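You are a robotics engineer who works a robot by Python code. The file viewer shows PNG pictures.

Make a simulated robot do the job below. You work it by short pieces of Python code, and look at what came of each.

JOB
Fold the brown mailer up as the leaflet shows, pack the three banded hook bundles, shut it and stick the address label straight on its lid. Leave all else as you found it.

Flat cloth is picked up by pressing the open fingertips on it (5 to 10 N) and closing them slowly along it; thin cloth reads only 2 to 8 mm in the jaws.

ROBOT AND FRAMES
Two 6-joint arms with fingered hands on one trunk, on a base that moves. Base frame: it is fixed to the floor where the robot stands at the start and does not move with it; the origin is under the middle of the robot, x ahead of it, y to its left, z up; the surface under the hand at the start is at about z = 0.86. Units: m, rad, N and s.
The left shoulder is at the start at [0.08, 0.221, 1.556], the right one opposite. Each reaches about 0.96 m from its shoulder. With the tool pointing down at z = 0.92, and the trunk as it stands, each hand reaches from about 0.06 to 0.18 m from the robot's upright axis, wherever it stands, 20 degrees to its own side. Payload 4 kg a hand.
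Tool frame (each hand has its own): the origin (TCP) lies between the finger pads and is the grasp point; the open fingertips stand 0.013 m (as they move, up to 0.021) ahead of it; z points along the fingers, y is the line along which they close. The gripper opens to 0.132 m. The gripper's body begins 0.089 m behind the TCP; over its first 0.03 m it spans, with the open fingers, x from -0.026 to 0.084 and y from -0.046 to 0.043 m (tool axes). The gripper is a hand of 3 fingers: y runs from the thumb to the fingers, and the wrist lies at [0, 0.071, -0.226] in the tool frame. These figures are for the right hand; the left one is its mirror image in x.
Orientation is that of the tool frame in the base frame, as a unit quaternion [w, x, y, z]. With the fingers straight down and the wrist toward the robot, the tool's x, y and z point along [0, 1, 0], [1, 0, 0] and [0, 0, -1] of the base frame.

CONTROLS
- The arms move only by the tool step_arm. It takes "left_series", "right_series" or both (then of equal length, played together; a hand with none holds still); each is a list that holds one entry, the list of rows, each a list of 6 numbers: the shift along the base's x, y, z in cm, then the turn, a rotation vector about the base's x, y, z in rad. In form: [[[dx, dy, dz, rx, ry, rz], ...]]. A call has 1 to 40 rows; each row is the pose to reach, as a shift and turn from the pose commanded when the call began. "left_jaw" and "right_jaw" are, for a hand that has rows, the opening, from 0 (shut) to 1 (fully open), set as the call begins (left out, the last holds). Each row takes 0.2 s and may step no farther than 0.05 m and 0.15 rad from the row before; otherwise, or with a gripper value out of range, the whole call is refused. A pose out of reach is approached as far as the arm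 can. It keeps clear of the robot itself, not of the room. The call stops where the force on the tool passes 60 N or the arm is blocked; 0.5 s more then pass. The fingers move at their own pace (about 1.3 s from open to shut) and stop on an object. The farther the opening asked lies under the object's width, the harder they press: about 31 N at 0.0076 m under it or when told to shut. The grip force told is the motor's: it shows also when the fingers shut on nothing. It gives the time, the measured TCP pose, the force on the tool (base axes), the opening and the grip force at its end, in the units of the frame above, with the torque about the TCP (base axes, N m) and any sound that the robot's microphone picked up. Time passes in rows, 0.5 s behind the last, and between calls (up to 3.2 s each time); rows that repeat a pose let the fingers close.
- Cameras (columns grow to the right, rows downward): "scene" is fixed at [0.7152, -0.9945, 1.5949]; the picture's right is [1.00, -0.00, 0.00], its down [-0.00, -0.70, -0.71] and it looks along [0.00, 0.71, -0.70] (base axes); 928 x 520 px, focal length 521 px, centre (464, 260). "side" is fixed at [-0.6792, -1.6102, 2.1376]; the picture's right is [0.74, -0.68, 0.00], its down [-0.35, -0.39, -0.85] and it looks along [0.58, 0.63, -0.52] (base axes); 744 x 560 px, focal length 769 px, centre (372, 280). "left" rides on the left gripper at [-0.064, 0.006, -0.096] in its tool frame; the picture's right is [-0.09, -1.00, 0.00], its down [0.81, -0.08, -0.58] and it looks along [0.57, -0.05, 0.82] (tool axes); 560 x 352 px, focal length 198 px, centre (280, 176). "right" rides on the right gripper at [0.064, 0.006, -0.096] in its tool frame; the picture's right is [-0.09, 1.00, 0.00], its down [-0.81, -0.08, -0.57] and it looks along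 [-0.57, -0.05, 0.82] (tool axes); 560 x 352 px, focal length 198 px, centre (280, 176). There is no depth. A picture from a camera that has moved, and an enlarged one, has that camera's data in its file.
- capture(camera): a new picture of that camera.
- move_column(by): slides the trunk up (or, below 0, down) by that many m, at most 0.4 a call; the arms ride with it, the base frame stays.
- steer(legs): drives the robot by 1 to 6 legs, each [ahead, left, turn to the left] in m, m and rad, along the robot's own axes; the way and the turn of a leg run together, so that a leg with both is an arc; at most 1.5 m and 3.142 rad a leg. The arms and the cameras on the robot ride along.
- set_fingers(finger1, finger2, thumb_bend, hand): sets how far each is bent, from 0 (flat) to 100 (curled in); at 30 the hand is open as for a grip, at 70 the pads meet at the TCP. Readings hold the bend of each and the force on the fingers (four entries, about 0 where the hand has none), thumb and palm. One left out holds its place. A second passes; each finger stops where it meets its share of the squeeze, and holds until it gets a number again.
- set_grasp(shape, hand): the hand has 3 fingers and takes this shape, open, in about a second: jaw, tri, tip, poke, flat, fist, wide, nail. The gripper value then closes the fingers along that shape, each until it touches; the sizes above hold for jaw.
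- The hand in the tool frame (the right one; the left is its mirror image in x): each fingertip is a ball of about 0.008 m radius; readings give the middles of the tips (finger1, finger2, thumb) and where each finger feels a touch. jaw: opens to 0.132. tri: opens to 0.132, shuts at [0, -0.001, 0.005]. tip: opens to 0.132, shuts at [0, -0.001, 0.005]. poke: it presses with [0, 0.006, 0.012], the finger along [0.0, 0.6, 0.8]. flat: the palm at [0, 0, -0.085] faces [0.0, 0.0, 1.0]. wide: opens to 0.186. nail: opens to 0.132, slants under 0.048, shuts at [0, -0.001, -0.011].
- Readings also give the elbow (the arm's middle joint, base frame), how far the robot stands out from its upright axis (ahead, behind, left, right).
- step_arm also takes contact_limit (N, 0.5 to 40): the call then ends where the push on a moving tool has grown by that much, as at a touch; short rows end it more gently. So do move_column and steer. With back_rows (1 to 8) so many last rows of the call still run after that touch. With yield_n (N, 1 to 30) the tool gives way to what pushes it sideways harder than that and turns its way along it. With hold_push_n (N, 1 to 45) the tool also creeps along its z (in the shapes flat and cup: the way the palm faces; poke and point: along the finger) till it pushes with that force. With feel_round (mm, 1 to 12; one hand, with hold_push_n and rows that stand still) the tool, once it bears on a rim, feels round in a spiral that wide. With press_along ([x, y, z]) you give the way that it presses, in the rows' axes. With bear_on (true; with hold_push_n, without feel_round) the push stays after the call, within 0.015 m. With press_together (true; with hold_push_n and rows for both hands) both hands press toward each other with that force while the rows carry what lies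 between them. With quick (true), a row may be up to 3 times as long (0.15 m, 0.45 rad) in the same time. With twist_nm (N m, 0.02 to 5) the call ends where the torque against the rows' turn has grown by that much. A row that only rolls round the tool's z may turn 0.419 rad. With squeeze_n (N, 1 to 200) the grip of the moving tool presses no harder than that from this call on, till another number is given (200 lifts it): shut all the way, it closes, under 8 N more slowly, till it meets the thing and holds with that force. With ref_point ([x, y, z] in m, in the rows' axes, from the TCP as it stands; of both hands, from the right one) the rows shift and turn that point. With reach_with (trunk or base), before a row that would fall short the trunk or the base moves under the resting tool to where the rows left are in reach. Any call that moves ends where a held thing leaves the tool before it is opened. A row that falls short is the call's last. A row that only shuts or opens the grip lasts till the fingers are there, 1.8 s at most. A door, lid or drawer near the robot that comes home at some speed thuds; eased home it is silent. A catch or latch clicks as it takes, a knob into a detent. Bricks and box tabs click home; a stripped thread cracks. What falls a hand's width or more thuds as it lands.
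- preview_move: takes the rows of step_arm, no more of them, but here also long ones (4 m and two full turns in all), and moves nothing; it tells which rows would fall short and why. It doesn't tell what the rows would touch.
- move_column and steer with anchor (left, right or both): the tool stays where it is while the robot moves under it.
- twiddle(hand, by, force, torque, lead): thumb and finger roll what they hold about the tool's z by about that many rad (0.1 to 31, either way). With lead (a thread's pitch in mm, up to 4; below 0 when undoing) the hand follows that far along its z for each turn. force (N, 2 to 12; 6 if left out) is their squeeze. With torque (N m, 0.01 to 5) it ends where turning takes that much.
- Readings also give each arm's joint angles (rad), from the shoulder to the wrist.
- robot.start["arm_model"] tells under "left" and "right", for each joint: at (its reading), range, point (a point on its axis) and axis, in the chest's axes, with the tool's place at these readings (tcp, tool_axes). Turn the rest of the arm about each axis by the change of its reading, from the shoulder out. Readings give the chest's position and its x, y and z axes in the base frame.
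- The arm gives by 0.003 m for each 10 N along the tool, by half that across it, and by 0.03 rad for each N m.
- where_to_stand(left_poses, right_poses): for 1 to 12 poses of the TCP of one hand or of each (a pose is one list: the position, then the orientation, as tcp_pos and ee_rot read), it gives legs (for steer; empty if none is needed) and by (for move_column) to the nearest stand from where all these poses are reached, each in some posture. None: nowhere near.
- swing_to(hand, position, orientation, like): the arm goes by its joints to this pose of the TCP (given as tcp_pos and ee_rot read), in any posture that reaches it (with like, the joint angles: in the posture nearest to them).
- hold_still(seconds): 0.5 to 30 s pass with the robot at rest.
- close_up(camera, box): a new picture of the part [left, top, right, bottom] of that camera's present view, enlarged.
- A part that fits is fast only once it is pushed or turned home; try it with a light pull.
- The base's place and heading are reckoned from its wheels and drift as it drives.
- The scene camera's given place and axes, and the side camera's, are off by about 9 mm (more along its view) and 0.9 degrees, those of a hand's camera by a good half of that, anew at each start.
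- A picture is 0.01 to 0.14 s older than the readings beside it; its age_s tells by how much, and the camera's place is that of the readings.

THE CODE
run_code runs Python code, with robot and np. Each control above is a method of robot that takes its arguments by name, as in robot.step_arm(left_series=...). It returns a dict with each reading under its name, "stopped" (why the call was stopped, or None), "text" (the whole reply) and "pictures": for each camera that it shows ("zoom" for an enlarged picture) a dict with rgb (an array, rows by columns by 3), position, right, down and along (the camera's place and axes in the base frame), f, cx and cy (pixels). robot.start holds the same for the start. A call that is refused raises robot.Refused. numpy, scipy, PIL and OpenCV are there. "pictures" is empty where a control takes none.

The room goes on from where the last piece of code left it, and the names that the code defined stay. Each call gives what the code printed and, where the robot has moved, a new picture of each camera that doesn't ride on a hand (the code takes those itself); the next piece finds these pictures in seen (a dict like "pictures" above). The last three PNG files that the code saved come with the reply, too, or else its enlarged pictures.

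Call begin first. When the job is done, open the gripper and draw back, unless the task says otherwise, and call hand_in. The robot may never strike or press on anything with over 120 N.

Request:
begin()

```text
The code runs in /workdir/runs/start0.
time: 0.0
left_tcp_pos: [0.6485, 0.2139, 0.9861]
left_ee_rot: [-0.001, 0.707, 0.707, -0.001]
left_force: [0.3, 0.4, -0.1]
left_ft_torque: [-0.02, 0.02, -0.03]
left_opening: 0.1317
left_grip_force: 0.0
left_shape: jaw
left_bend: [30.0, 30.0, 30.0]
left_finger forces: [0.0, 0.0, 0.0, 0.0, 0.0, 0.1]
left_fingertips: [[-0.0115, 0.0733, 0.0049], [0.0124, 0.074, 0.0054], [-0.0001, -0.0749, 0.0038]]
left_joint angles: [-0.009, 0.949, 0.0, 0.265, 0.005, -1.911, 0.009]
left_elbow: [0.4065, 0.2182, 1.3667]
right_tcp_pos: [0.5682, -0.3999, 0.9414]
right_ee_rot: [0.0, 0.707, 0.707, 0.0]
right_force: [0.3, 0.2, -0.3]
right_ft_torque: [-0.03, 0.02, 0.0]
right_opening: 0.1318
right_grip_force: 0.0
right_shape: jaw
right_bend: [30.0, 30.0, 30.0]
right_finger forces: [0.0, 0.0, 0.0, 0.0, 0.0, 0.1]
right_fingertips: [[0.0123, 0.074, 0.005], [-0.0113, 0.0743, 0.0052], [-0.0002, -0.0746, 0.0046]]
right_joint angles: [0.311, 0.648, 0.0, 0.712, -0.22, -2.023, -0.339]
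right_elbow: [0.3256, -0.2992, 1.2791]
trunk travel left (down, up): [-0.808, 0.032]
robot x, y, heading: [0.0005, 0.0013, 0.0]
stands out: [0.774, 0.29, 0.292, 0.449]
chest position: [0.0061, 0.0002, 1.5553]
chest axes: [[1.0, 0.0, -0.0037], [0.0, 1.0, 0.0005], [0.0037, -0.0005, 1.0]]
at 0 s; pictures: scene, side
```

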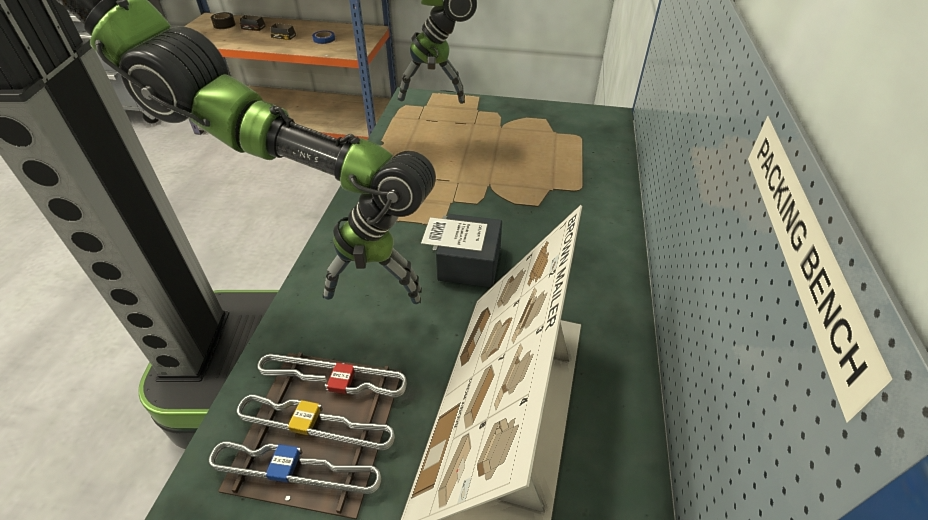

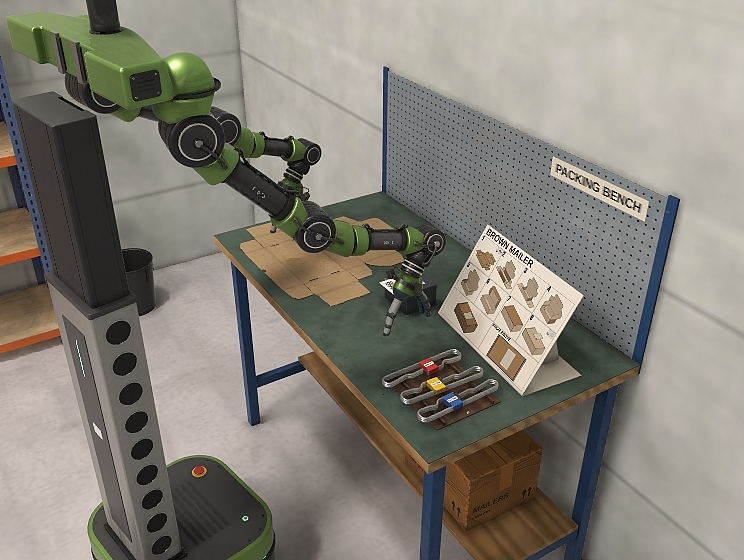

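```python
from PIL import Image
import json
print(robot.start.keys())
def save(p,name,scale=1):
    im=Image.fromarray(np.asarray(p['rgb']).astype('uint8'))
    if scale!=1: im=im.resize((int(im.width*scale),int(im.height*scale)),Image.LANCZOS)
    im.save(name)
r=robot.close_up(camera='side',box=[430,215,600,400]); print(r['pictures'].keys()); save(r['pictures']['zoom'],'a.png')
r=robot.capture(camera='left'); save(r['pictures']['left'],'b.png',2)
r=robot.capture(camera='right'); save(r['pictures']['right'],'c.png',2)
print({k:v for k,v in r['pictures']['right'].items() if k!='rgb'})
print(robot.start['arm_model'])
```

```text
dict_keys(['stopped', 'text', 'time', 'left_tcp_pos', 'left_ee_rot', 'left_force', 'left_ft_torque', 'left_opening', 'left_grip_force', 'left_shape', 'left_bend', 'left_finger forces', 'left_fingertips', 'left_joint angles', 'left_elbow', 'right_tcp_pos', 'right_ee_rot', 'right_force', 'right_ft_torque', 'right_opening', 'right_grip_force', 'right_shape', 'right_bend', 'right_finger forces', 'right_fingertips', 'right_joint angles', 'right_elbow', 'trunk travel left (down, up)', 'robot x, y, heading', 'stands out', 'chest position', 'chest axes', 'pictures', 'arm_model'])
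dict_keys(['zoom'])
{'position': array([ 0.574 , -0.336 ,  1.0393]), 'right': array([ 0.9957, -0.0924, -0.0012]), 'down': array([-0.0749, -0.8149,  0.5747]), 'along': array([-0.054 , -0.5722, -0.8183]), 'f': 198.3, 'cx': 280.0, 'cy': 176.0, 'age_s': 0.089}
{'left': {'at': [-0.00908, 0.94963, 0.0, 0.26477, 0.00611, -1.91044, 0.00908], 'range': [[-1.8675, 1.8675], [-1.15192, 2.16421], [0.0, 0.0], [0.03491, 2.56563], [-2.86234, 2.86234], [-2.00713, 2.00713], [-3.00197, 3.00197]], 'point': [[0.0738, 0.2217, 0.1039], [0.0742, 0.2216, 0.0003], [0.1659, 0.2208, -0.0648], [0.4019, 0.2186, -0.1859], [0.4915, 0.2177, -0.2593], [0.7098, 0.2157, -0.3396], [0.6651, 0.2157, -0.3935]], 'axis': [[-0.0037, 0.0005, 1.0], [-0.0091, -1.0, 0.0005], [0.0, 0.0, 0.0], [-0.0091, -1.0, 0.0005], [-0.9384, 0.0087, 0.3454], [-0.0069, -1.0, 0.0062], [0.6383, 0.0003, 0.7698]], 'slides': [False, False, False, False, False, False, False], 'tcp': [0.6404, 0.2156, -0.5656], 'tool_axes': [[0.0, 1.0, -0.0005], [1.0, 0.0, 0.0058], [0.0058, -0.0005, -1.0]]}, 'right': {'at': [0.31015, 0.64787, 0.0, 0.71227, -0.21904, -2.02231, -0.3379], 'range': [[-1.8675, 1.8675], [-1.15192, 2.16421], [0.0, 0.0], [0.03491, 2.56563], [-2.86234, 2.86234], [-2.00713, 2.00713], [-3.00197, 3.00197]], 'point': [[0.0738, -0.22, 0.1041], [0.0742, -0.22, 0.0005], [0.1392, -0.2408, -0.0889], [0.3196, -0.2985, -0.2746], [0.4141, -0.3288, -0.3342], [0.6309, -0.3982, -0.382], [0.5862, -0.3982, -0.4359]], 'axis': [[0.0037, -0.0005, -1.0], [-0.3052, -0.9523, -0.0007], [0.0, 0.0, 0.0], [-0.3052, -0.9523, -0.0007], [0.932, -0.2985, -0.2055], [-0.2554, -0.9433, 0.212], [-0.638, -0.0003, -0.7701]], 'slides': [False, False, False, False, False, False, False], 'tcp': [0.5616, -0.3983, -0.6081], 'tool_axes': [[0.0001, 1.0, -0.0005], [1.0, -0.0001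, 0.0063], [0.0063, -0.0005, -1.0]]}}
at 0 s; pictures: a.png, b.png, c.png
```

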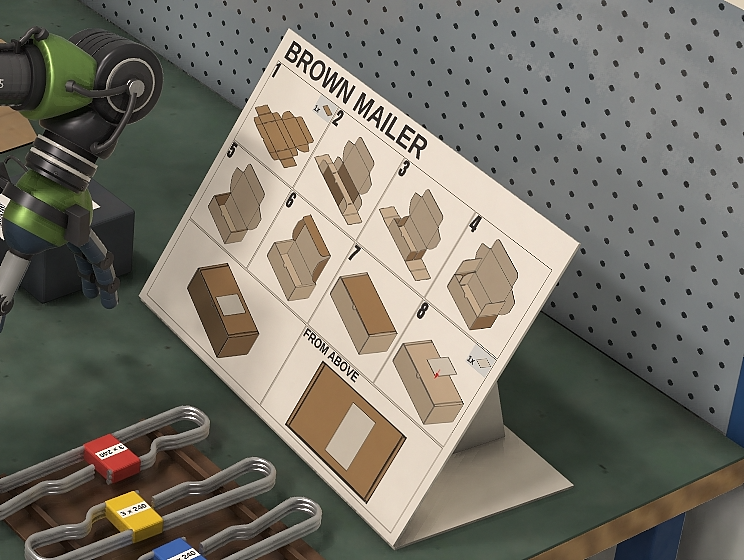

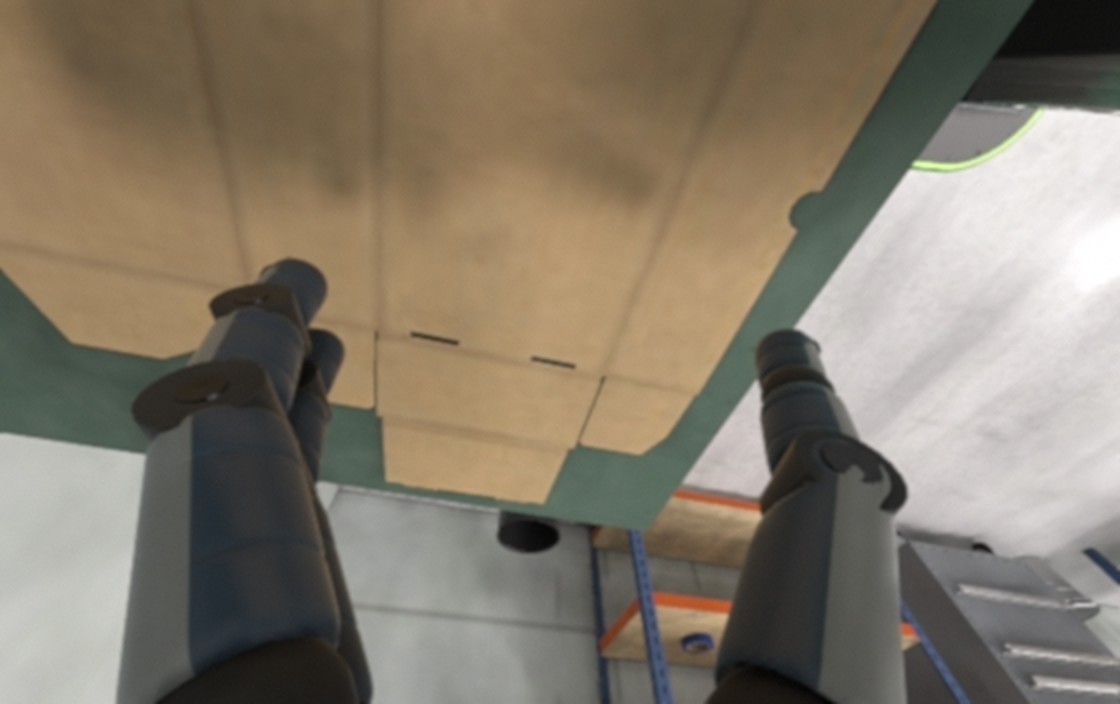

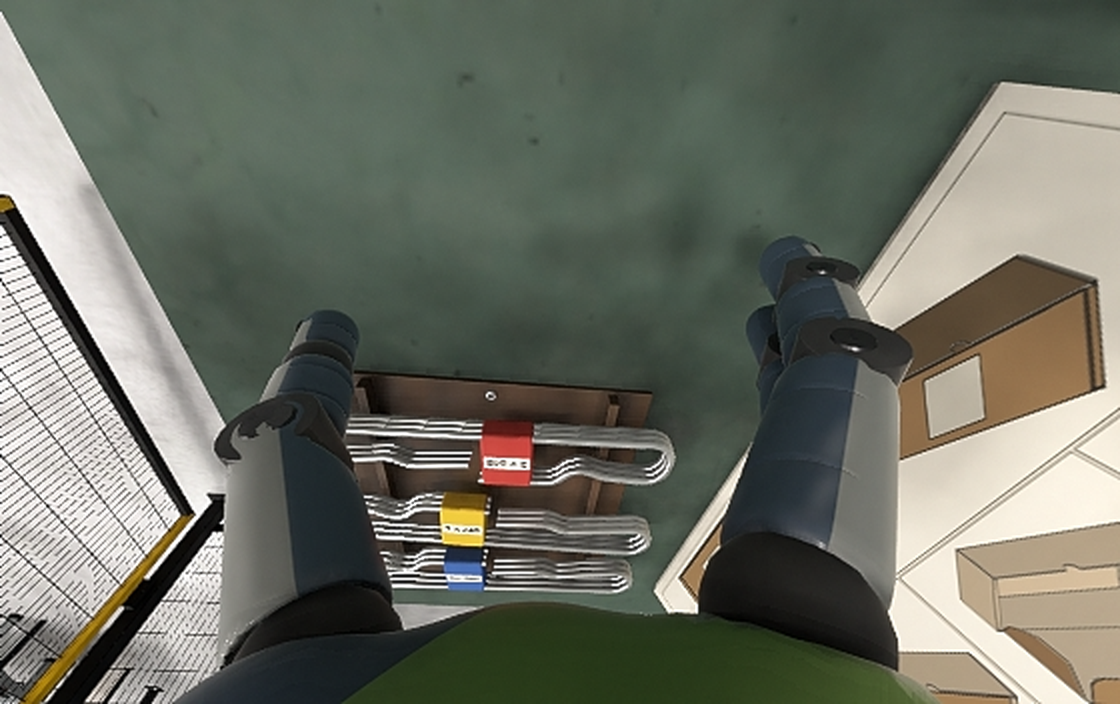

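```python
import cv2
def zoom(cam,box):
    return robot.close_up(camera=cam,box=box)['pictures']['zoom']
p=zoom('side',[455,235,535,295]); save(p,'a.png',1.6); print({k:v for k,v in p.items() if k!='rgb'},p['rgb'].shape)
p=zoom('side',[495,265,585,335]); save(p,'b.png',1.6)
p=zoom('side',[450,290,570,380]); save(p,'c.png',1.6)
```

```text
{'position': array([-0.6792, -1.6102,  2.1376]), 'right': array([ 0.7367, -0.6762,  0.    ]), 'down': array([-0.3538, -0.3854, -0.8523]), 'along': array([ 0.5763,  0.6278, -0.5231]), 'f': 7154.4, 'cx': -771.9, 'cy': 419.5, 'age_s': 0.096} (560, 744, 3)
at 0 s; pictures: a.png, b.png, c.png
```

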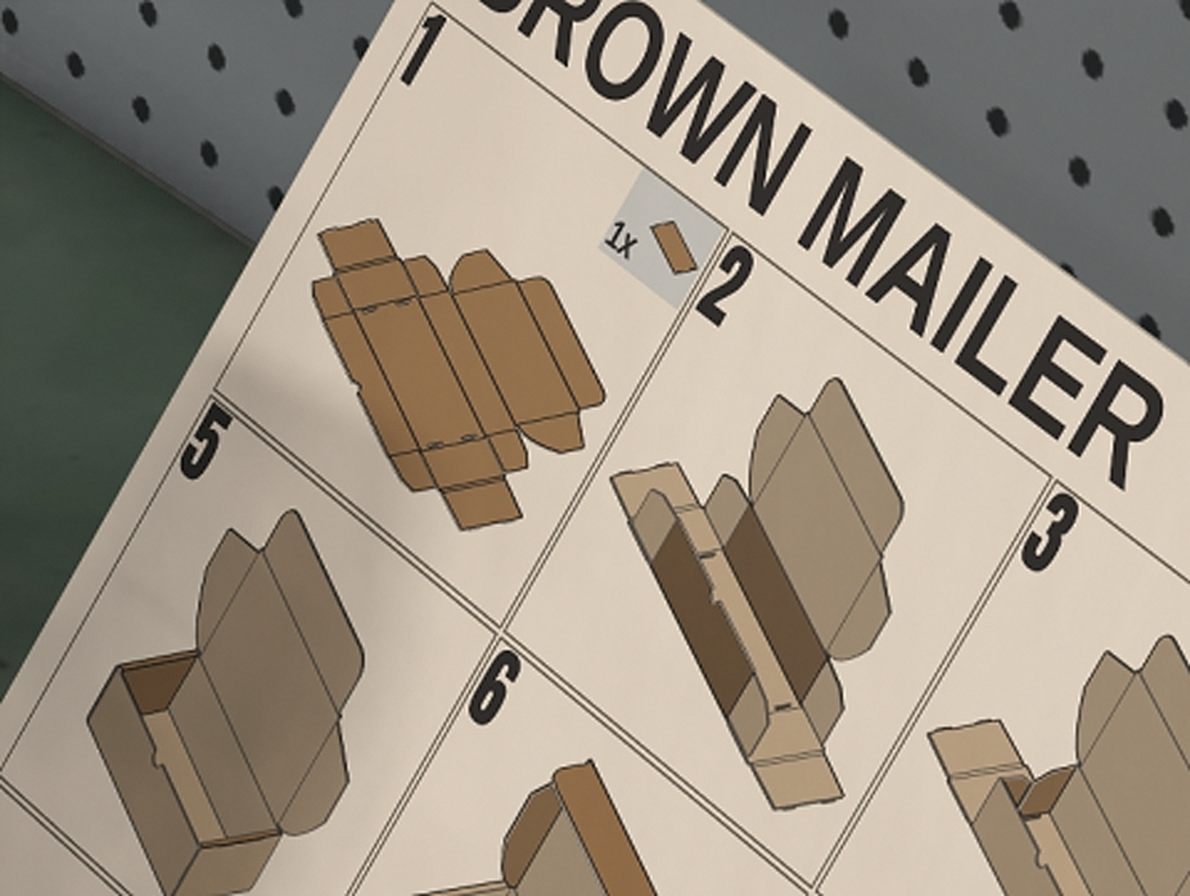

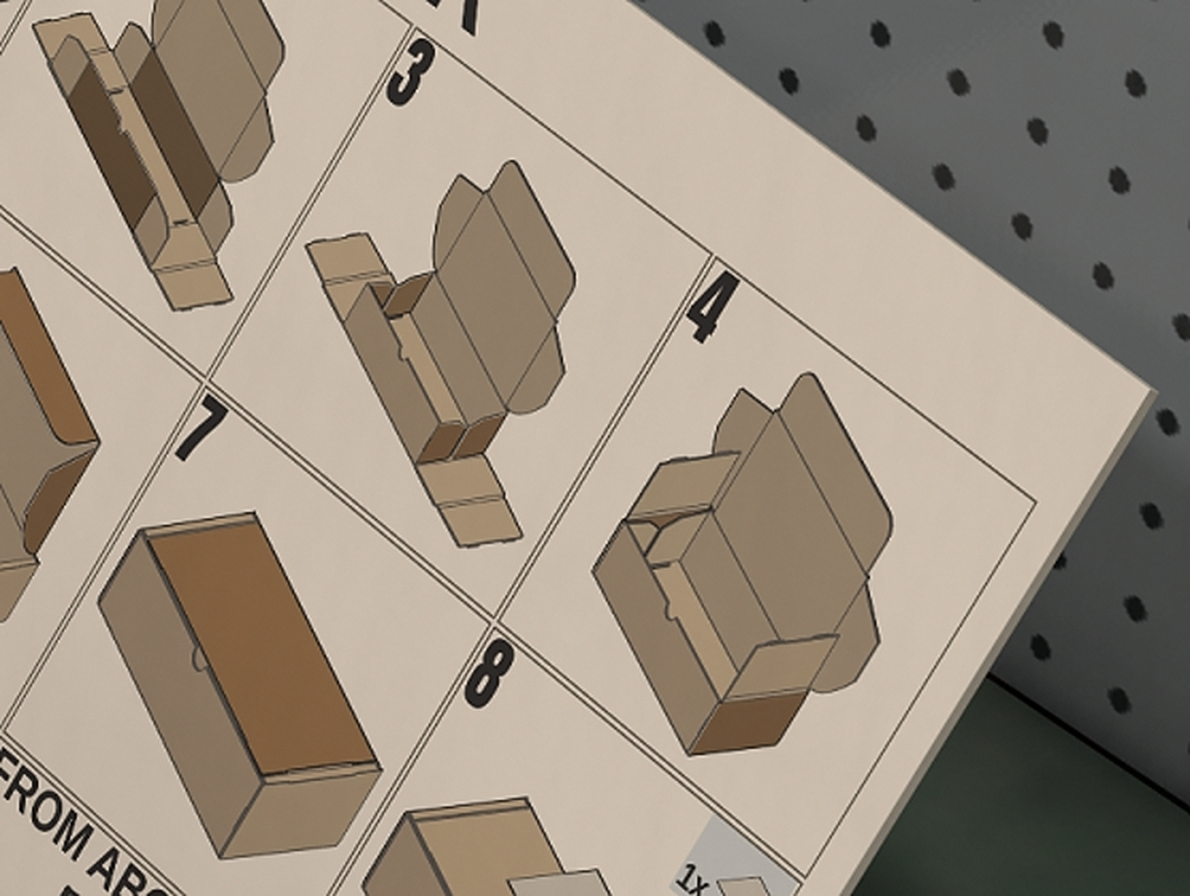

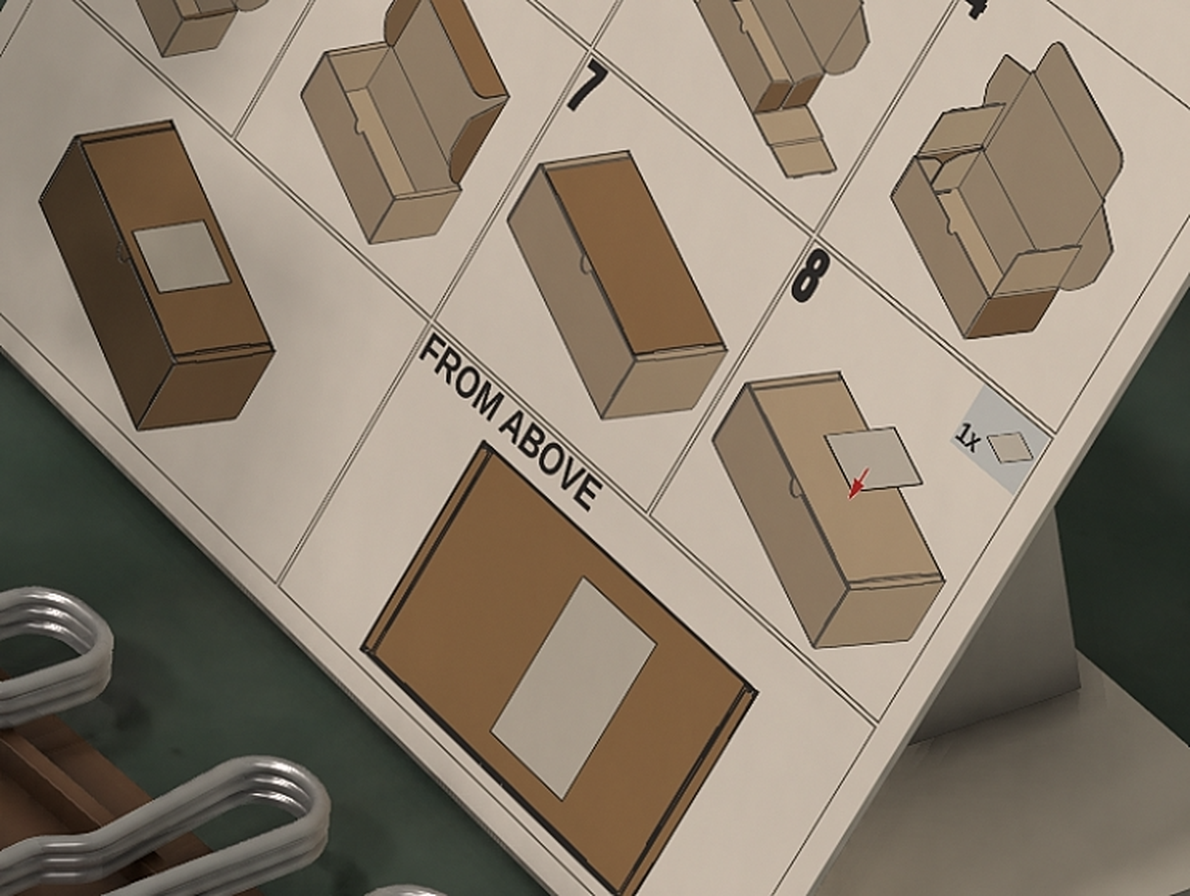

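```python
def ray(p,u,v):
    d=p['along']+p['right']*(u-p['cx'])/p['f']+p['down']*(v-p['cy'])/p['f']
    return d/np.linalg.norm(d)
def hit(p,u,v,z):
    d=ray(p,u,v); return p['position']+d*(z-p['position'][2])/d[2]
def proj(p,X):
    X=np.asarray(X,float)-p['position']; z=X@p['along']
    return np.stack([p['cx']+p['f']*(X@p['right'])/z,p['cy']+p['f']*(X@p['down'])/z],-1)
# mosaic of leaflet
big=np.zeros((93*6*3,124*6*2,3),np.uint8)
for i in range(2):
    for j in range(2):
        b=[420+124*i,215+93*j,420+124*(i+1),215+93*(j+1)]
        p=zoom('side',b); im=cv2.resize(np.asarray(p['rgb']).astype('uint8'),(744,558))
        big[558*j:558*(j+1),744*i:744*(i+1)]=im
# leaflet corners from first zoom: box [430,215,600,400] -> need mapping
p0=zoom('side',[430,215,600,400]); ps=robot.start['pictures']['side']
cs=[(291,29),(579,243),(392,548),(138,298)]
src=np.array([proj(ps,p0['position']+ray(p0,*c)) for c in cs]); print(src)
src=(src-[420,215])*6
H=cv2.getPerspectiveTransform(src.astype('float32'),np.array([[0,0],[1500,0],[1500,1150],[0,1150]],'float32'))
Image.fromarray(cv2.warpPerspective(big,H,(1500,1150),flags=cv2.INTER_CUBIC)).save('a.png')
p=zoom('scene',[370,80,600,230]); save(p,'b.png',1.5)
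p=zoom('scene',[400,200,520,295]); save(p,'c.png',1.3)
```

```text
[[488.29560026 224.54093549]
 [583.44205877 295.24963039]
 [521.65791281 396.03356746]
 [437.74416376 313.42893234]]
at 0 s; pictures: a.png, b.png, c.png
```

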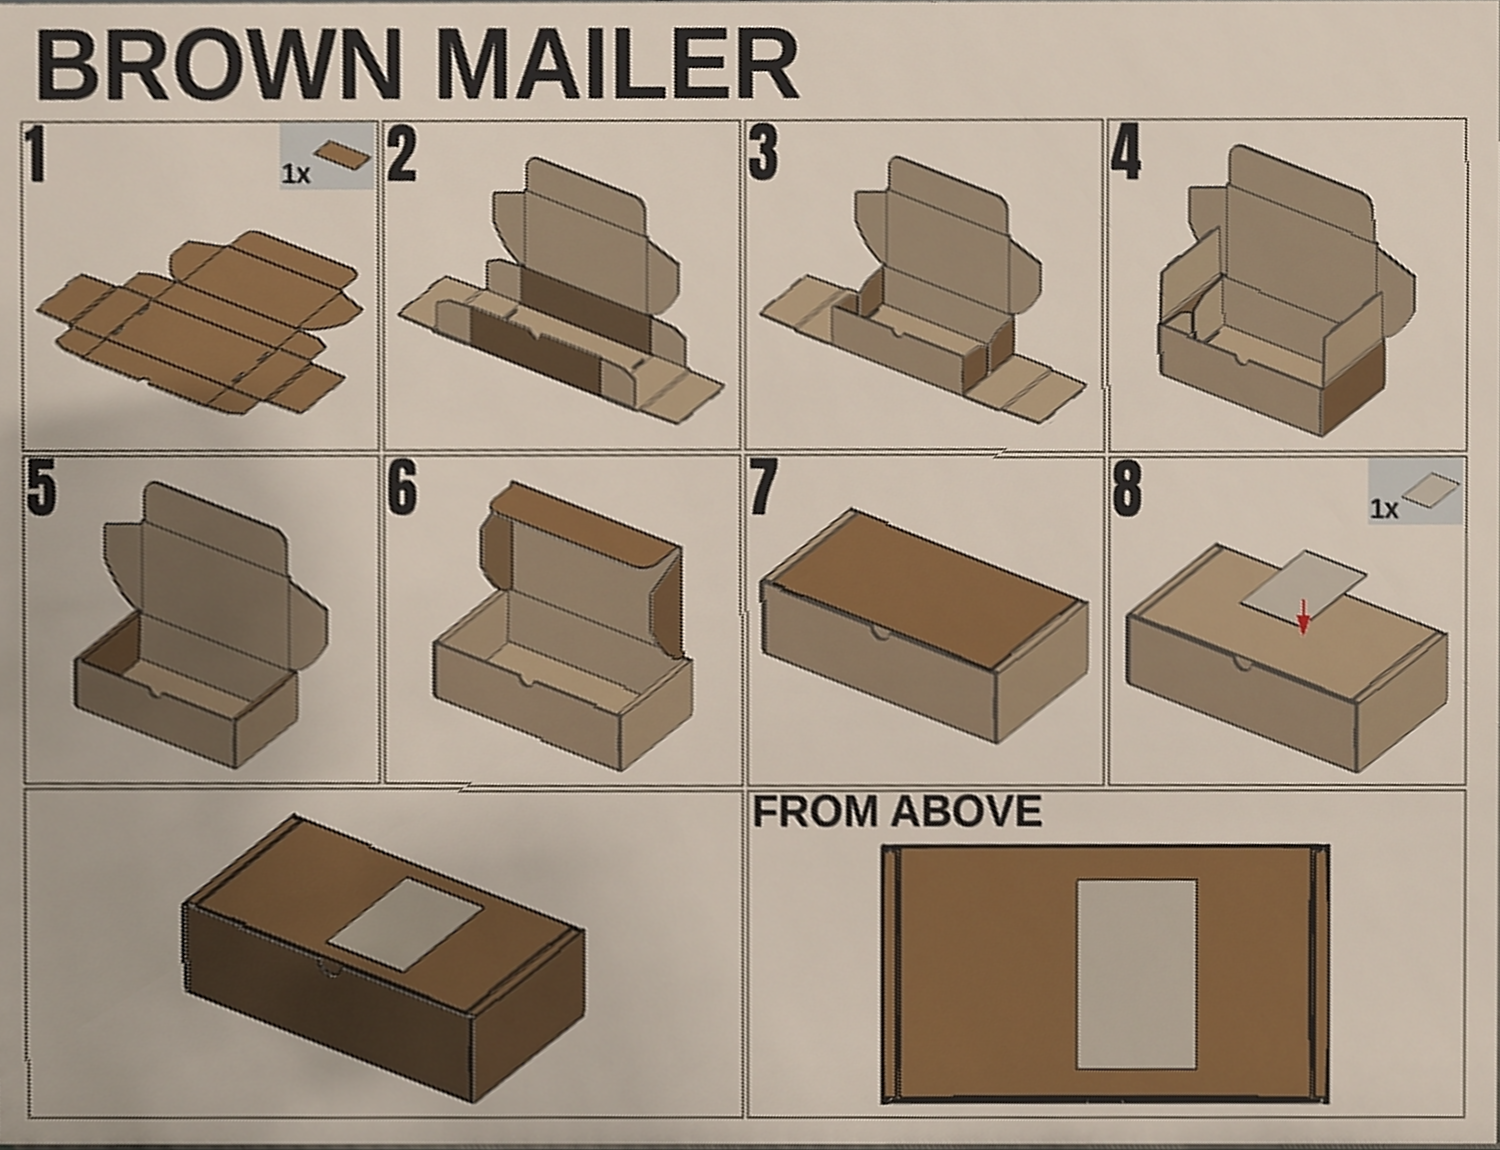

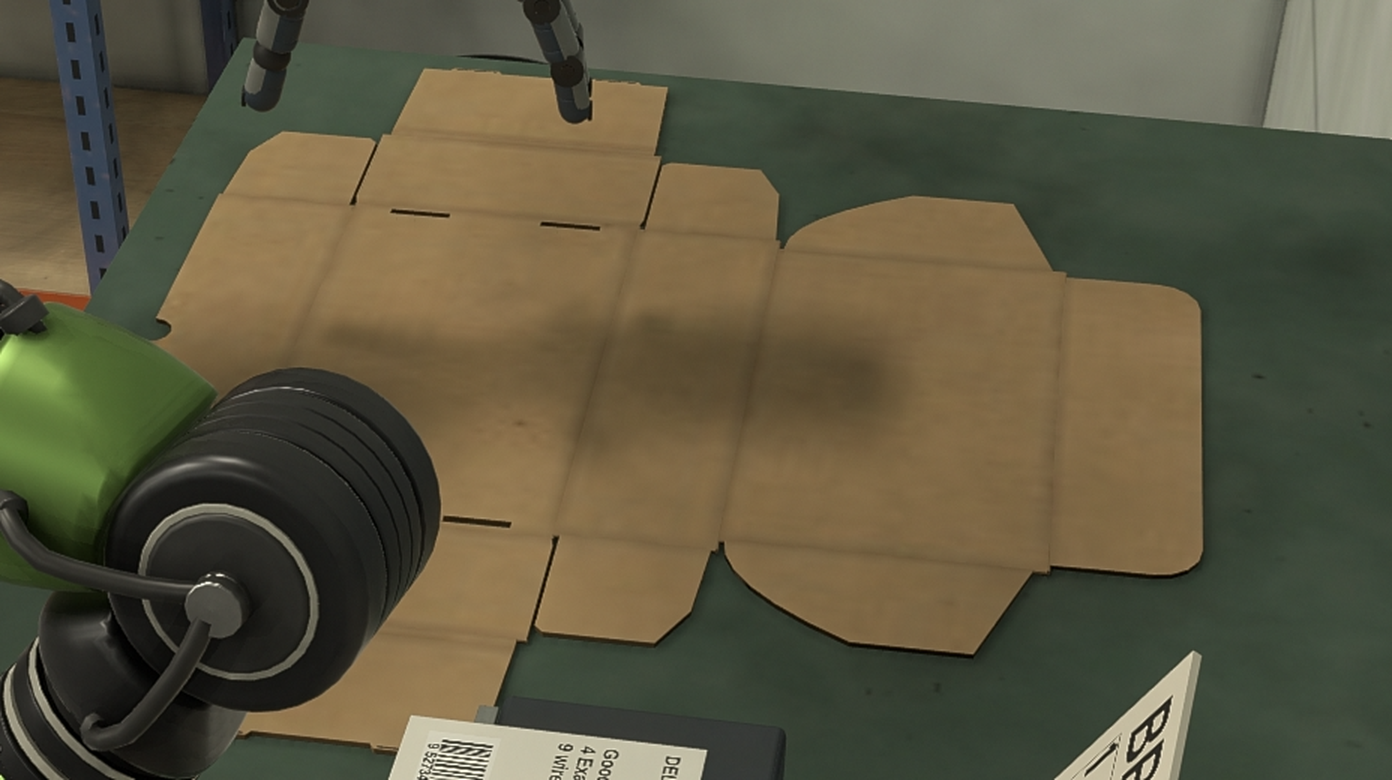

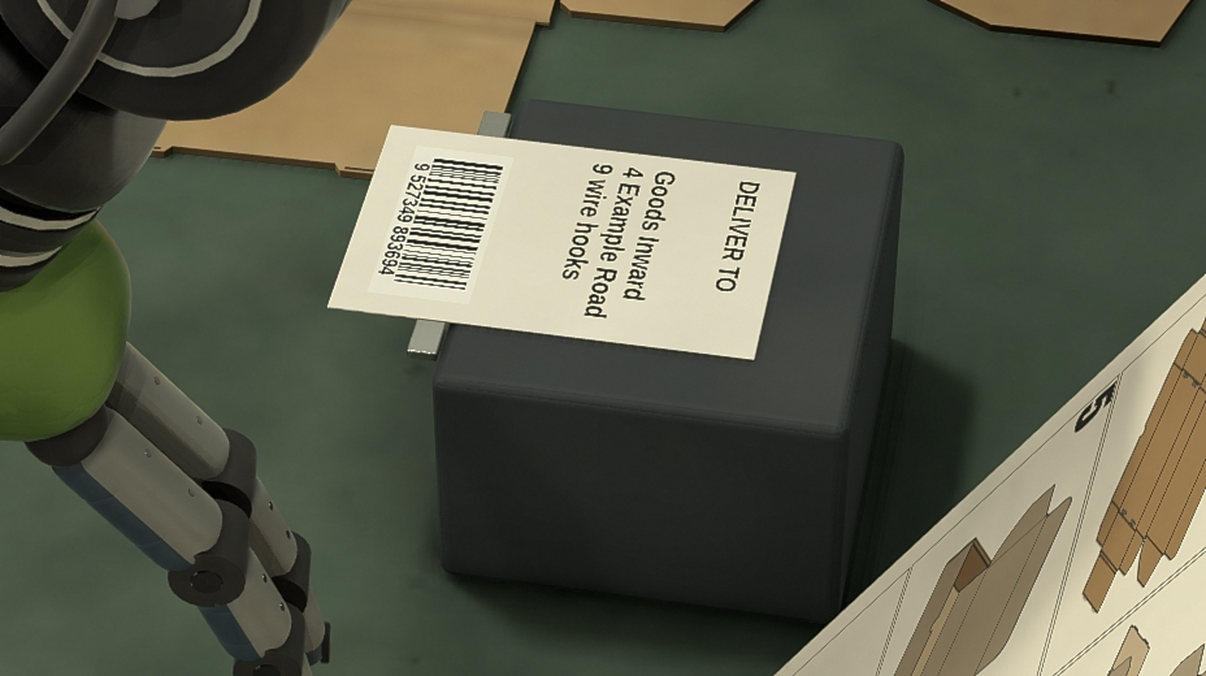

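```python
from scipy.spatial.transform import Rotation as Rot, Slerp
np.set_printoptions(precision=4,suppress=True,linewidth=160)
def q2R(q): return Rot.from_quat([q[1],q[2],q[3],q[0]]).as_matrix()
def R2q(R):
    q=Rot.from_matrix(R).as_quat(); return [float(q[3]),float(q[0]),float(q[1]),float(q[2])]
S={'last':robot.start}
def upd(r):
    if 'left_tcp_pos' in r: S['last']=r
    return r
def pose(h):
    r=S['last']; return np.array(r[h+'_tcp_pos'],float),q2R(r[h+'_ee_rot'])
def show(r=None,hs=('left','right')):
    r=r or S['last']
    if r.get('stopped'): print('STOPPED:',r['stopped'])
    for h in hs:
        R=q2R(r[h+'_ee_rot'])
        print(h,'p',np.array(r[h+'_tcp_pos']),'y',R[:,1].round(3),'z',R[:,2].round(3),'F',r[h+'_force'],'op',r[h+'_opening'],'g',r[h+'_grip_force'])
r=upd(robot.step_arm(left_series=[[[0,0,3*i,0,0,0] for i in range(1,6)]],right_series=[[[-2*i,-1*i,3*i,0,0,0] for i in range(1,6)]]))
print(r['text']); print(r['pictures'].keys())
```

```text
time: 0.9
left_tcp_pos: [0.6474, 0.215, 0.9947]
left_ee_rot: [-0.002, 0.707, 0.707, -0.001]
left_force: [0.6, 0.2, 0.3]
left_ft_torque: [0.0, -0.01, -0.02]
left_opening: 0.1317
left_grip_force: 0.1
left_shape: jaw
left_bend: [30.0, 30.0, 30.0]
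left_finger forces: [0.0, 0.1, 0.1, 0.1, 0.0, 0.0]
left_fingertips: [[-0.0115, 0.0733, 0.0049], [0.0124, 0.074, 0.0054], [-0.0001, -0.0749, 0.0038]]
left_joint angles: [-0.01, 0.866, 0.0, 0.471, 0.007, -2.035, 0.01]
left_elbow: [0.3921, 0.2155, 1.3413]
left hand out of reach, approached as far as the arm can: row 1 (row 1: joint 5 at its end (1 is at the shoulder); short by 0.02 m and 0.0 rad)
right_tcp_pos: [0.569, -0.3992, 0.9421]
right_ee_rot: [-0.001, 0.707, 0.707, 0.0]
right_force: [0.4, -0.3, 0.3]
right_ft_torque: [0.0, 0.01, -0.02]
right_opening: 0.1318
right_grip_force: 0.0
right_shape: jaw
right_bend: [30.0, 30.0, 30.0]
right_finger forces: [0.0, 0.0, 0.1, 0.1, 0.1, 0.1]
right_fingertips: [[0.0123, 0.074, 0.005], [-0.0113, 0.0743, 0.0052], [-0.0002, -0.0746, 0.0046]]
right_joint angles: [0.311, 0.651, 0.0, 0.709, -0.22, -2.023, -0.339]
right_elbow: [0.3259, -0.2995, 1.2829]
right hand out of reach, approached as far as the arm can: row 1 (row 1: joint 5 at its end (1 is at the shoulder); short by 0.036 m and 0.0 rad)
left joints allow a turn about the tool's z of: [2.967, -2.967]
right joints allow a turn about the tool's z of: [0.0, -2.618]
trunk travel left (down, up): [-0.808, 0.032]
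robot x, y, heading: [0.0005, 0.0013, 0.0]
stands out: [0.774, 0.29, 0.292, 0.45]
chest position: [0.0053, -0.0004, 1.554]
chest axes: [[1.0, 0.0, -0.0037], [0.0, 1.0, 0.0005], [0.0037, -0.0005, 1.0]]
dict_keys([])
at 1 s; pictures: scene, side
```

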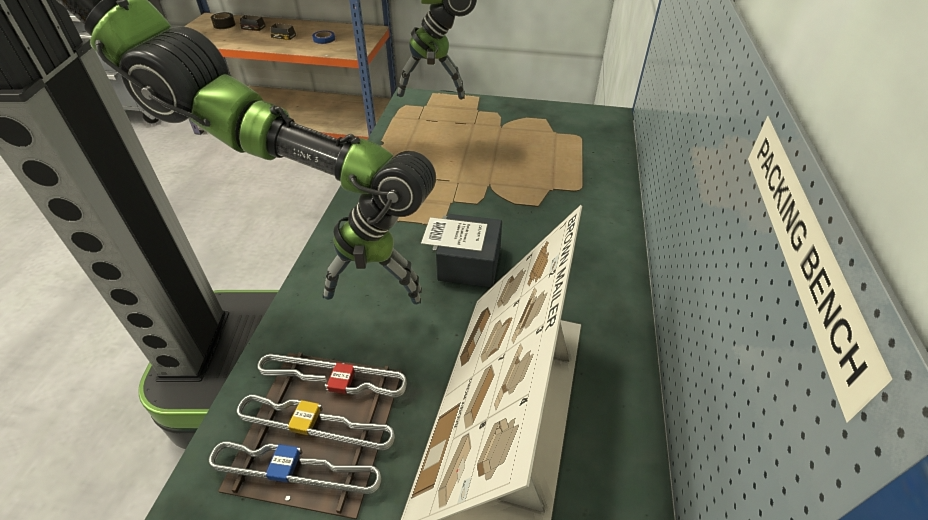

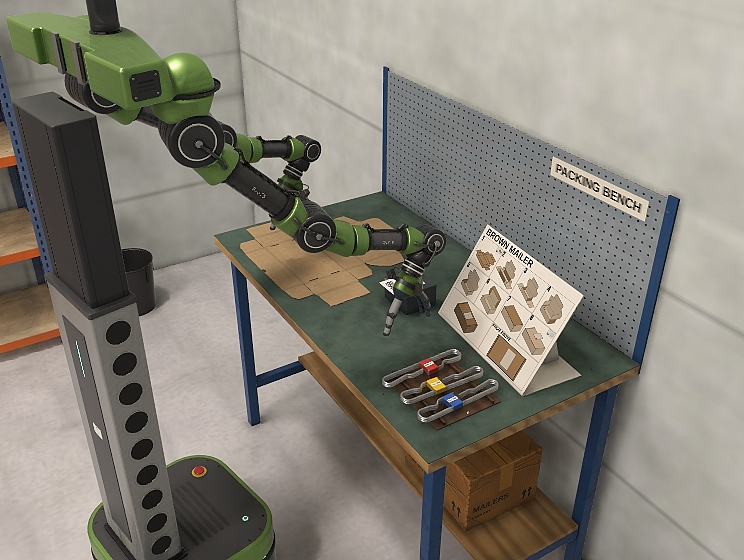

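```python
from scipy.optimize import least_squares
AM=robot.start['arm_model']
JI=[0,1,3,4,5,6]
def rotv(a,t):
    a=np.asarray(a,float); a=a/np.linalg.norm(a)
    K=np.array([[0,-a[2],a[1]],[a[2],0,-a[0]],[-a[1],a[0],0]])
    return np.eye(3)+np.sin(t)*K+(1-np.cos(t))*K@K
def chest(r=None):
    r=r or S['last']; return np.array(r['chest position'],float),np.array(r['chest axes'],float).T
def fk(h,q,ch=None,full=False):
    m=AM[h]; R=np.eye(3); t=np.zeros(3); pts=[]; axs=[]
    for j in JI:
        p=np.array(m['point'][j]); a=np.array(m['axis'][j])
        pts.append(R@p+t); axs.append(R@a)
        Rj=rotv(a,q[j]-m['at'][j])
        t=R@(p-Rj@p)+t; R=R@Rj
    cp,cR=ch or chest()
    P=cR@(R@np.array(m['tcp'])+t)+cp; Rt=cR@R@np.array(m['tool_axes']).T
    if full: return P,Rt,[cR@x+cp for x in pts],[cR@x for x in axs]
    return P,Rt
for h in ('left','right'):
    print(fk(h,S['last'][h+'_joint angles'],full=True), pose(h))
def ik1(h,P,R,q0,ch=None,iters=60):
    q=np.array(q0,float); rg=np.array(AM[h]['range'])
    for it in range(iters):
        p,Rt,pts,axs=fk(h,q,ch,True)
        e=np.r_[P-p,0.3*Rot.from_matrix(R@Rt.T).as_rotvec()]
        if np.linalg.norm(e)<2e-4: break
        J=np.array([np.r_[np.cross(a,p-x),0.3*a] for x,a in zip(pts,axs)]).T
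        dq=J.T@np.linalg.solve(J@J.T+1e-4*np.eye(6),e)
        n=np.abs(dq).max()
        if n>0.4: dq*=0.4/n
        q[JI]+=dq; q=np.clip(q,rg[:,0],rg[:,1])
    return q,np.linalg.norm(e)
def margin(h,q):
    rg=np.array(AM[h]['range']); return np.minimum(q-rg[:,0],rg[:,1]-q)[JI].min()
def ikall(h,P,R,ch=None):
    out=[]
    for j4 in (0,1.5,-1.5,2.7,-2.7):
      for j5 in (-1.2,1.2):
        for j6 in (0,2.2,-2.2):
            q,e=ik1(h,np.array(P,float),R,[0,0.6,0,0.8,j4,j5,j6],ch,30)
            if e<1e-3 and not any(np.abs(q-o).max()<0.05 for o in out): out.append(q)
    return out
def Rzy(z,y):
    z=np.array(z,float); z/=np.linalg.norm(z); y=np.array(y,float); y=y-z*(y@z); y/=np.linalg.norm(y)
    return np.stack([np.cross(y,z),y,z],1)
import time
t=time.time()
for y in ([1,0,0],[0,1,0],[-1,0,0],[0,-1,0]):
    print(y,ikall('left',[0.6,0.2,0.95],Rzy([0,0,-1],y)))
print(time.time()-t)
def ortho(p,x0,x1,y0,y1,z,res=0.0005):
    xs=np.arange(x1,x0,-res); ys=np.arange(y1,y0,-res)
    X,Y=np.meshgrid(xs,ys,indexing='ij'); P=np.stack([X,Y,np.full_like(X,z)],-1)
    uv=proj(p,P).astype('float32')
    return cv2.remap(np.asarray(p['rgb']).astype('uint8'),uv[...,0]-0.5,uv[...,1]-0.5,cv2.INTER_CUBIC)
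def grid(im,x0,x1,y0,y1,res,step=0.05):
    im=im.copy()
    for x in np.arange(np.ceil(x0/step)*step,x1,step):
        r=int((x1-x)/res); cv2.line(im,(0,r),(im.shape[1],r),(0,200,255),1); cv2.putText(im,'%.2f'%x,(2,r-2),0,0.45,(255,255,0),1)
    for y in np.arange(np.ceil(y0/step)*step,y1,step):
        c=int((y1-y)/res); cv2.line(im,(c,0),(c,im.shape[0]),(0,200,255),1); cv2.putText(im,'%.2f'%y,(c+2,12),0,0.45,(255,255,0),1)
    return im
p=seen['scene']
Image.fromarray(grid(ortho(p,0.3,1.2,-0.95,0.65,0.86,0.001),0.3,1.2,-0.95,0.65,0.001,0.1)).save('a.png')
```

```text
(array([0.643 , 0.2148, 0.9984]), array([[ 0.0007,  1.    ,  0.0001],
       [ 1.    , -0.0007, -0.0005],
       [-0.0005,  0.0001, -1.    ]]), [array([0.0795, 0.2212, 1.6577]), array([0.0795, 0.2212, 1.5541]), array([0.3897, 0.2182, 1.3401]), array([0.4874, 0.2171, 1.2778]), array([0.7137, 0.2149, 1.224 ]), array([0.6687, 0.2149, 1.1703])], [array([0., 0., 1.]), array([-0.01, -1.  ,  0.  ]), array([-0.01, -1.  ,  0.  ]), array([-0.9727,  0.0097,  0.2316]), array([-0.0083, -1.    ,  0.0068]), array([ 0.6427, -0.0002,  0.7662])]) (array([0.6474, 0.215 , 0.9947]), array([[ 0.    ,  1.    , -0.0042],
       [ 1.    ,  0.    ,  0.0014],
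       [ 0.0014, -0.0042, -1.    ]]))
(array([ 0.5651, -0.3991,  0.9445]), array([[ 0.0001,  1.    ,  0.0015],
       [ 1.    , -0.0001,  0.    ],
       [ 0.    ,  0.0015, -1.    ]]), [array([ 0.0795, -0.2205,  1.6577]), array([ 0.0795, -0.2204,  1.5541]), array([ 0.3246, -0.2992,  1.2789]), array([ 0.4189, -0.3296,  1.2189]), array([ 0.6354, -0.3991,  1.1702]), array([ 0.5905, -0.3991,  1.1165])], [array([ 0.,  0., -1.]), array([-0.306, -0.952, -0.   ]), array([-0.306, -0.952, -0.   ]), array([ 0.931 , -0.2992, -0.2092]), array([-0.2551, -0.9431,  0.2134]), array([-0.6417,  0.0001, -0.7671])]) (array([ 0.569 , -0.3992,  0.9421]), array([[ 0.    ,  1.    , -0.0014],
       [ 1.    ,  0.    ,  0.0014],
       [ 0.0014, -0.0014, -1.    ]]))
[1, 0, 0] []
[0, 1, 0] [array([ 0.0947,  0.4035,  0.    ,  1.1365,  0.6948, -1.6083,  1.4783]), array([ 0.0949,  0.4035,  0.    ,  1.1363, -2.4468,  1.608 , -1.6633])]
[-1, 0, 0] []
[0, -1, 0] [array([-0.1748,  0.4226,  0.    ,  1.1066, -0.6879, -1.6508, -1.4097]), array([-0.1748,  0.4225,  0.    ,  1.1072,  2.4535,  1.6509,  1.7317])]
2.9247140884399414
at 1 s; pictures: a.png
```

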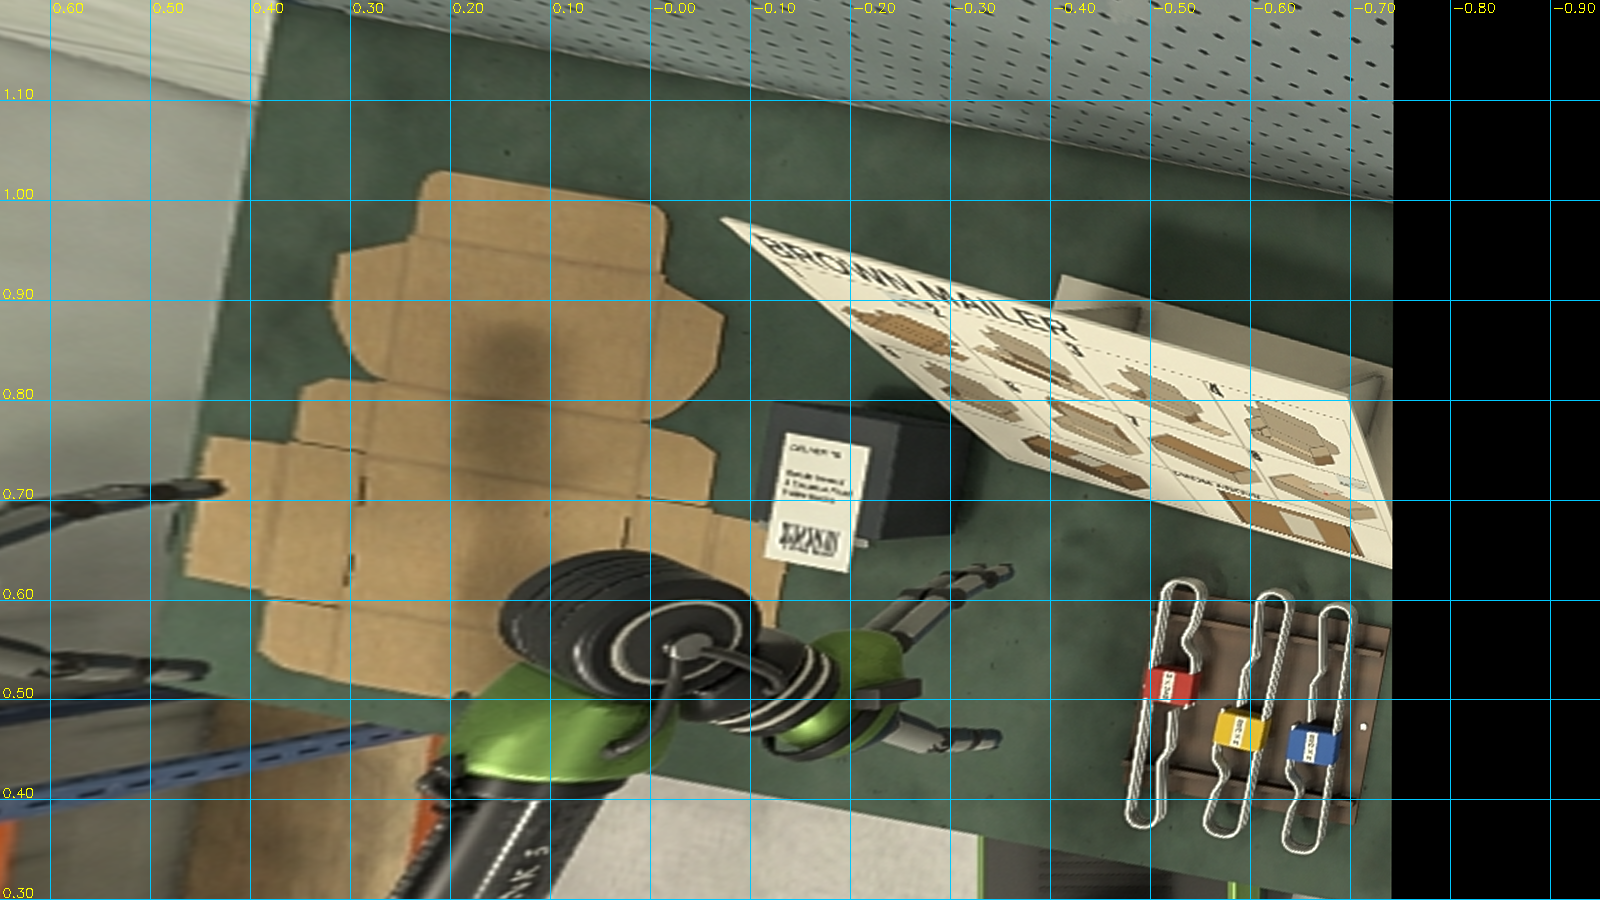

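```python
CMD={h:pose(h) for h in ('left','right')}
def sync(h=None):
    for k in ([h] if h else ('left','right')): CMD[k]=pose(k)
def notes(r):
    keys=('time:','left_','right_','trunk travel','robot x','stands out','chest ','left joints allow','right joints allow')
    for l in r['text'].split('\n'):
        if not l.startswith(keys) and l.strip(): print('  >>',l)
def interp(a,wps,v,w):
    # a=(P,R); wps list of (P,R) -> list of poses
    out=[]
    for b in wps:
        P1=np.array(b[0],float); R1=a[1] if b[1] is None else b[1]
        rv=Rot.from_matrix(R1@a[1].T).as_rotvec()
        n=max(1,int(np.ceil(max(np.linalg.norm(P1-a[0])/v,np.linalg.norm(rv)/w)-1e-6)))
        for i in range(1,n+1):
            out.append((a[0]+(P1-a[0])*i/n,Rot.from_rotvec(rv*i/n).as_matrix()@a[1]))
        a=(P1,R1)
    return out
def torows(c,ps):
    return [[*(100*(P-c[0])).tolist(),*Rot.from_matrix(R@c[1].T).as_rotvec().tolist()] for P,R in ps]
def play(left=None,right=None,lj=None,rj=None,quiet=False,**kw):
    ser={'left':left,'right':right}; n=max(len(s) for s in ser.values() if s)
    for h in ser:
        if ser[h]: ser[h]=list(ser[h])+[ser[h][-1]]*(n-len(ser[h]))
    i=0; r=None
    while i<n:
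        m=min(40,n-i)
        # keep the turn of a call under ~2.6 rad
        for h in ser:
            if ser[h]:
                for k in range(m):
                    if Rot.from_matrix(ser[h][i+k][1]@CMD[h][1].T).magnitude()>2.6: m=max(1,k); break
        a=dict(kw)
        for h,j in (('left',lj),('right',rj)):
            if ser[h]:
                a[h+'_series']=[torows(CMD[h],ser[h][i:i+m])]
                if j is not None and i==0: a[h+'_jaw']=j
        r=upd(robot.step_arm(**a)); notes(r)
        bad=bool(r['stopped']) or 'out of reach' in r['text'] or any(k in kw for k in ('hold_push_n','yield_n'))
        for h in ser:
            if ser[h]:
                CMD[h]=pose(h) if bad else ser[h][i+m-1]
        if r['stopped'] or 'out of reach' in r['text']: break
        i+=m
    if not quiet: show(r,[h for h in ser if ser[h]])
    return r
def go(left=None,right=None,v=0.03,w=0.12,hold=0,**kw):
    ser={}
    for h,t in (('left',left),('right',right)):
        if t is not None:
            wps=t if isinstance(t,list) else [t]
            s=interp(CMD[h],wps,v,w); ser[h]=s+[s[-1]]*hold
    return play(**ser,**kw)
def chk(h,ps,ch=None,q0=None):
    q=np.array(S['last'][h+'_joint angles'] if q0 is None else q0,float); worst=9; bad=[]
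    for i,(P,R) in enumerate(ps):
        q2,e=ik1(h,P,R,q,ch)
        if e>2e-3 or np.abs(q2-q).max()>0.6: bad.append((i,round(e,3),round(float(np.abs(q2-q).max()),2)))
        q=q2; worst=min(worst,margin(h,q))
    return q,round(float(worst),2),bad
DOWN=np.array([0,0,-1.])
L1=[(CMD['left'][0]+[0,0,-0.005],Rzy(DOWN,[0.5,0.87,0])),([0.6,0.3,1.1],Rzy(DOWN,[-0.3,1,0]))]
R1=[(CMD['right'][0]+[0,0,0],Rzy(DOWN,[0.5,-0.87,0])),([0.5,-0.38,1.1],Rzy(DOWN,[-0.5,-1,0]))]
print(chk('left',interp(CMD['left'],L1,0.03,0.12)),chk('right',interp(CMD['right'],R1,0.03,0.12)))
print(robot.preview_move(left_series=[torows(CMD['left'],interp(CMD['left'],L1,0.03,0.12))])['text'])
print(robot.preview_move(right_series=[torows(CMD['right'],interp(CMD['right'],R1,0.03,0.12))])['text'])
```

```text
(array([ 0.2203,  0.6589,  0.    ,  1.2495,  0.7153, -1.7826, -3.002 ]), 0.0, [(3, np.float64(0.047), 0.08), (4, np.float64(0.857), 3.25), (5, np.float64(0.814), 0.9), (6, np.float64(0.737), 0.82), (7, np.float64(0.75), 0.36), (8, np.float64(0.729), 0.03), (9, np.float64(0.702), 0.04), (10, np.float64(0.635), 0.17), (11, np.float64(0.616), 0.05), (12, np.float64(0.628), 0.06), (13, np.float64(0.539), 0.37), (14, np.float64(0.49), 0.27), (15, np.float64(0.45), 0.17)]) (array([ 0.5202,  0.2457,  0.    ,  1.8106,  0.7709, -1.971 ,  1.8589]), 0.0, [(10, np.float64(0.008), 0.15), (11, np.float64(0.013), 0.14), (12, np.float64(0.014), 0.14), (13, np.float64(0.012), 0.13), (14, np.float64(0.007), 0.13)])
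every row is in reach
left fingertips at the last pose, as now bent (base frame): [[0.588, 0.376, 1.098], [0.565, 0.369, 1.098], [0.619, 0.23, 1.099]]
right hand would fall short: row 3, 11, 12, 13, 14, 15, 16, 17, 18 (row 3: joint 5 at its end (1 is at the shoulder); short by 0.002 m and 0.052 rad; another posture of the arm reaches the last pose; with reach_with the robot looks for a place from which the rows are in reach)
right fingertips at the last pose, as now bent (base frame): [[0.474, -0.452, 1.097], [0.452, -0.442, 1.097], [0.53, -0.314, 1.098]]
at 1 s; pictures: scene, side
```

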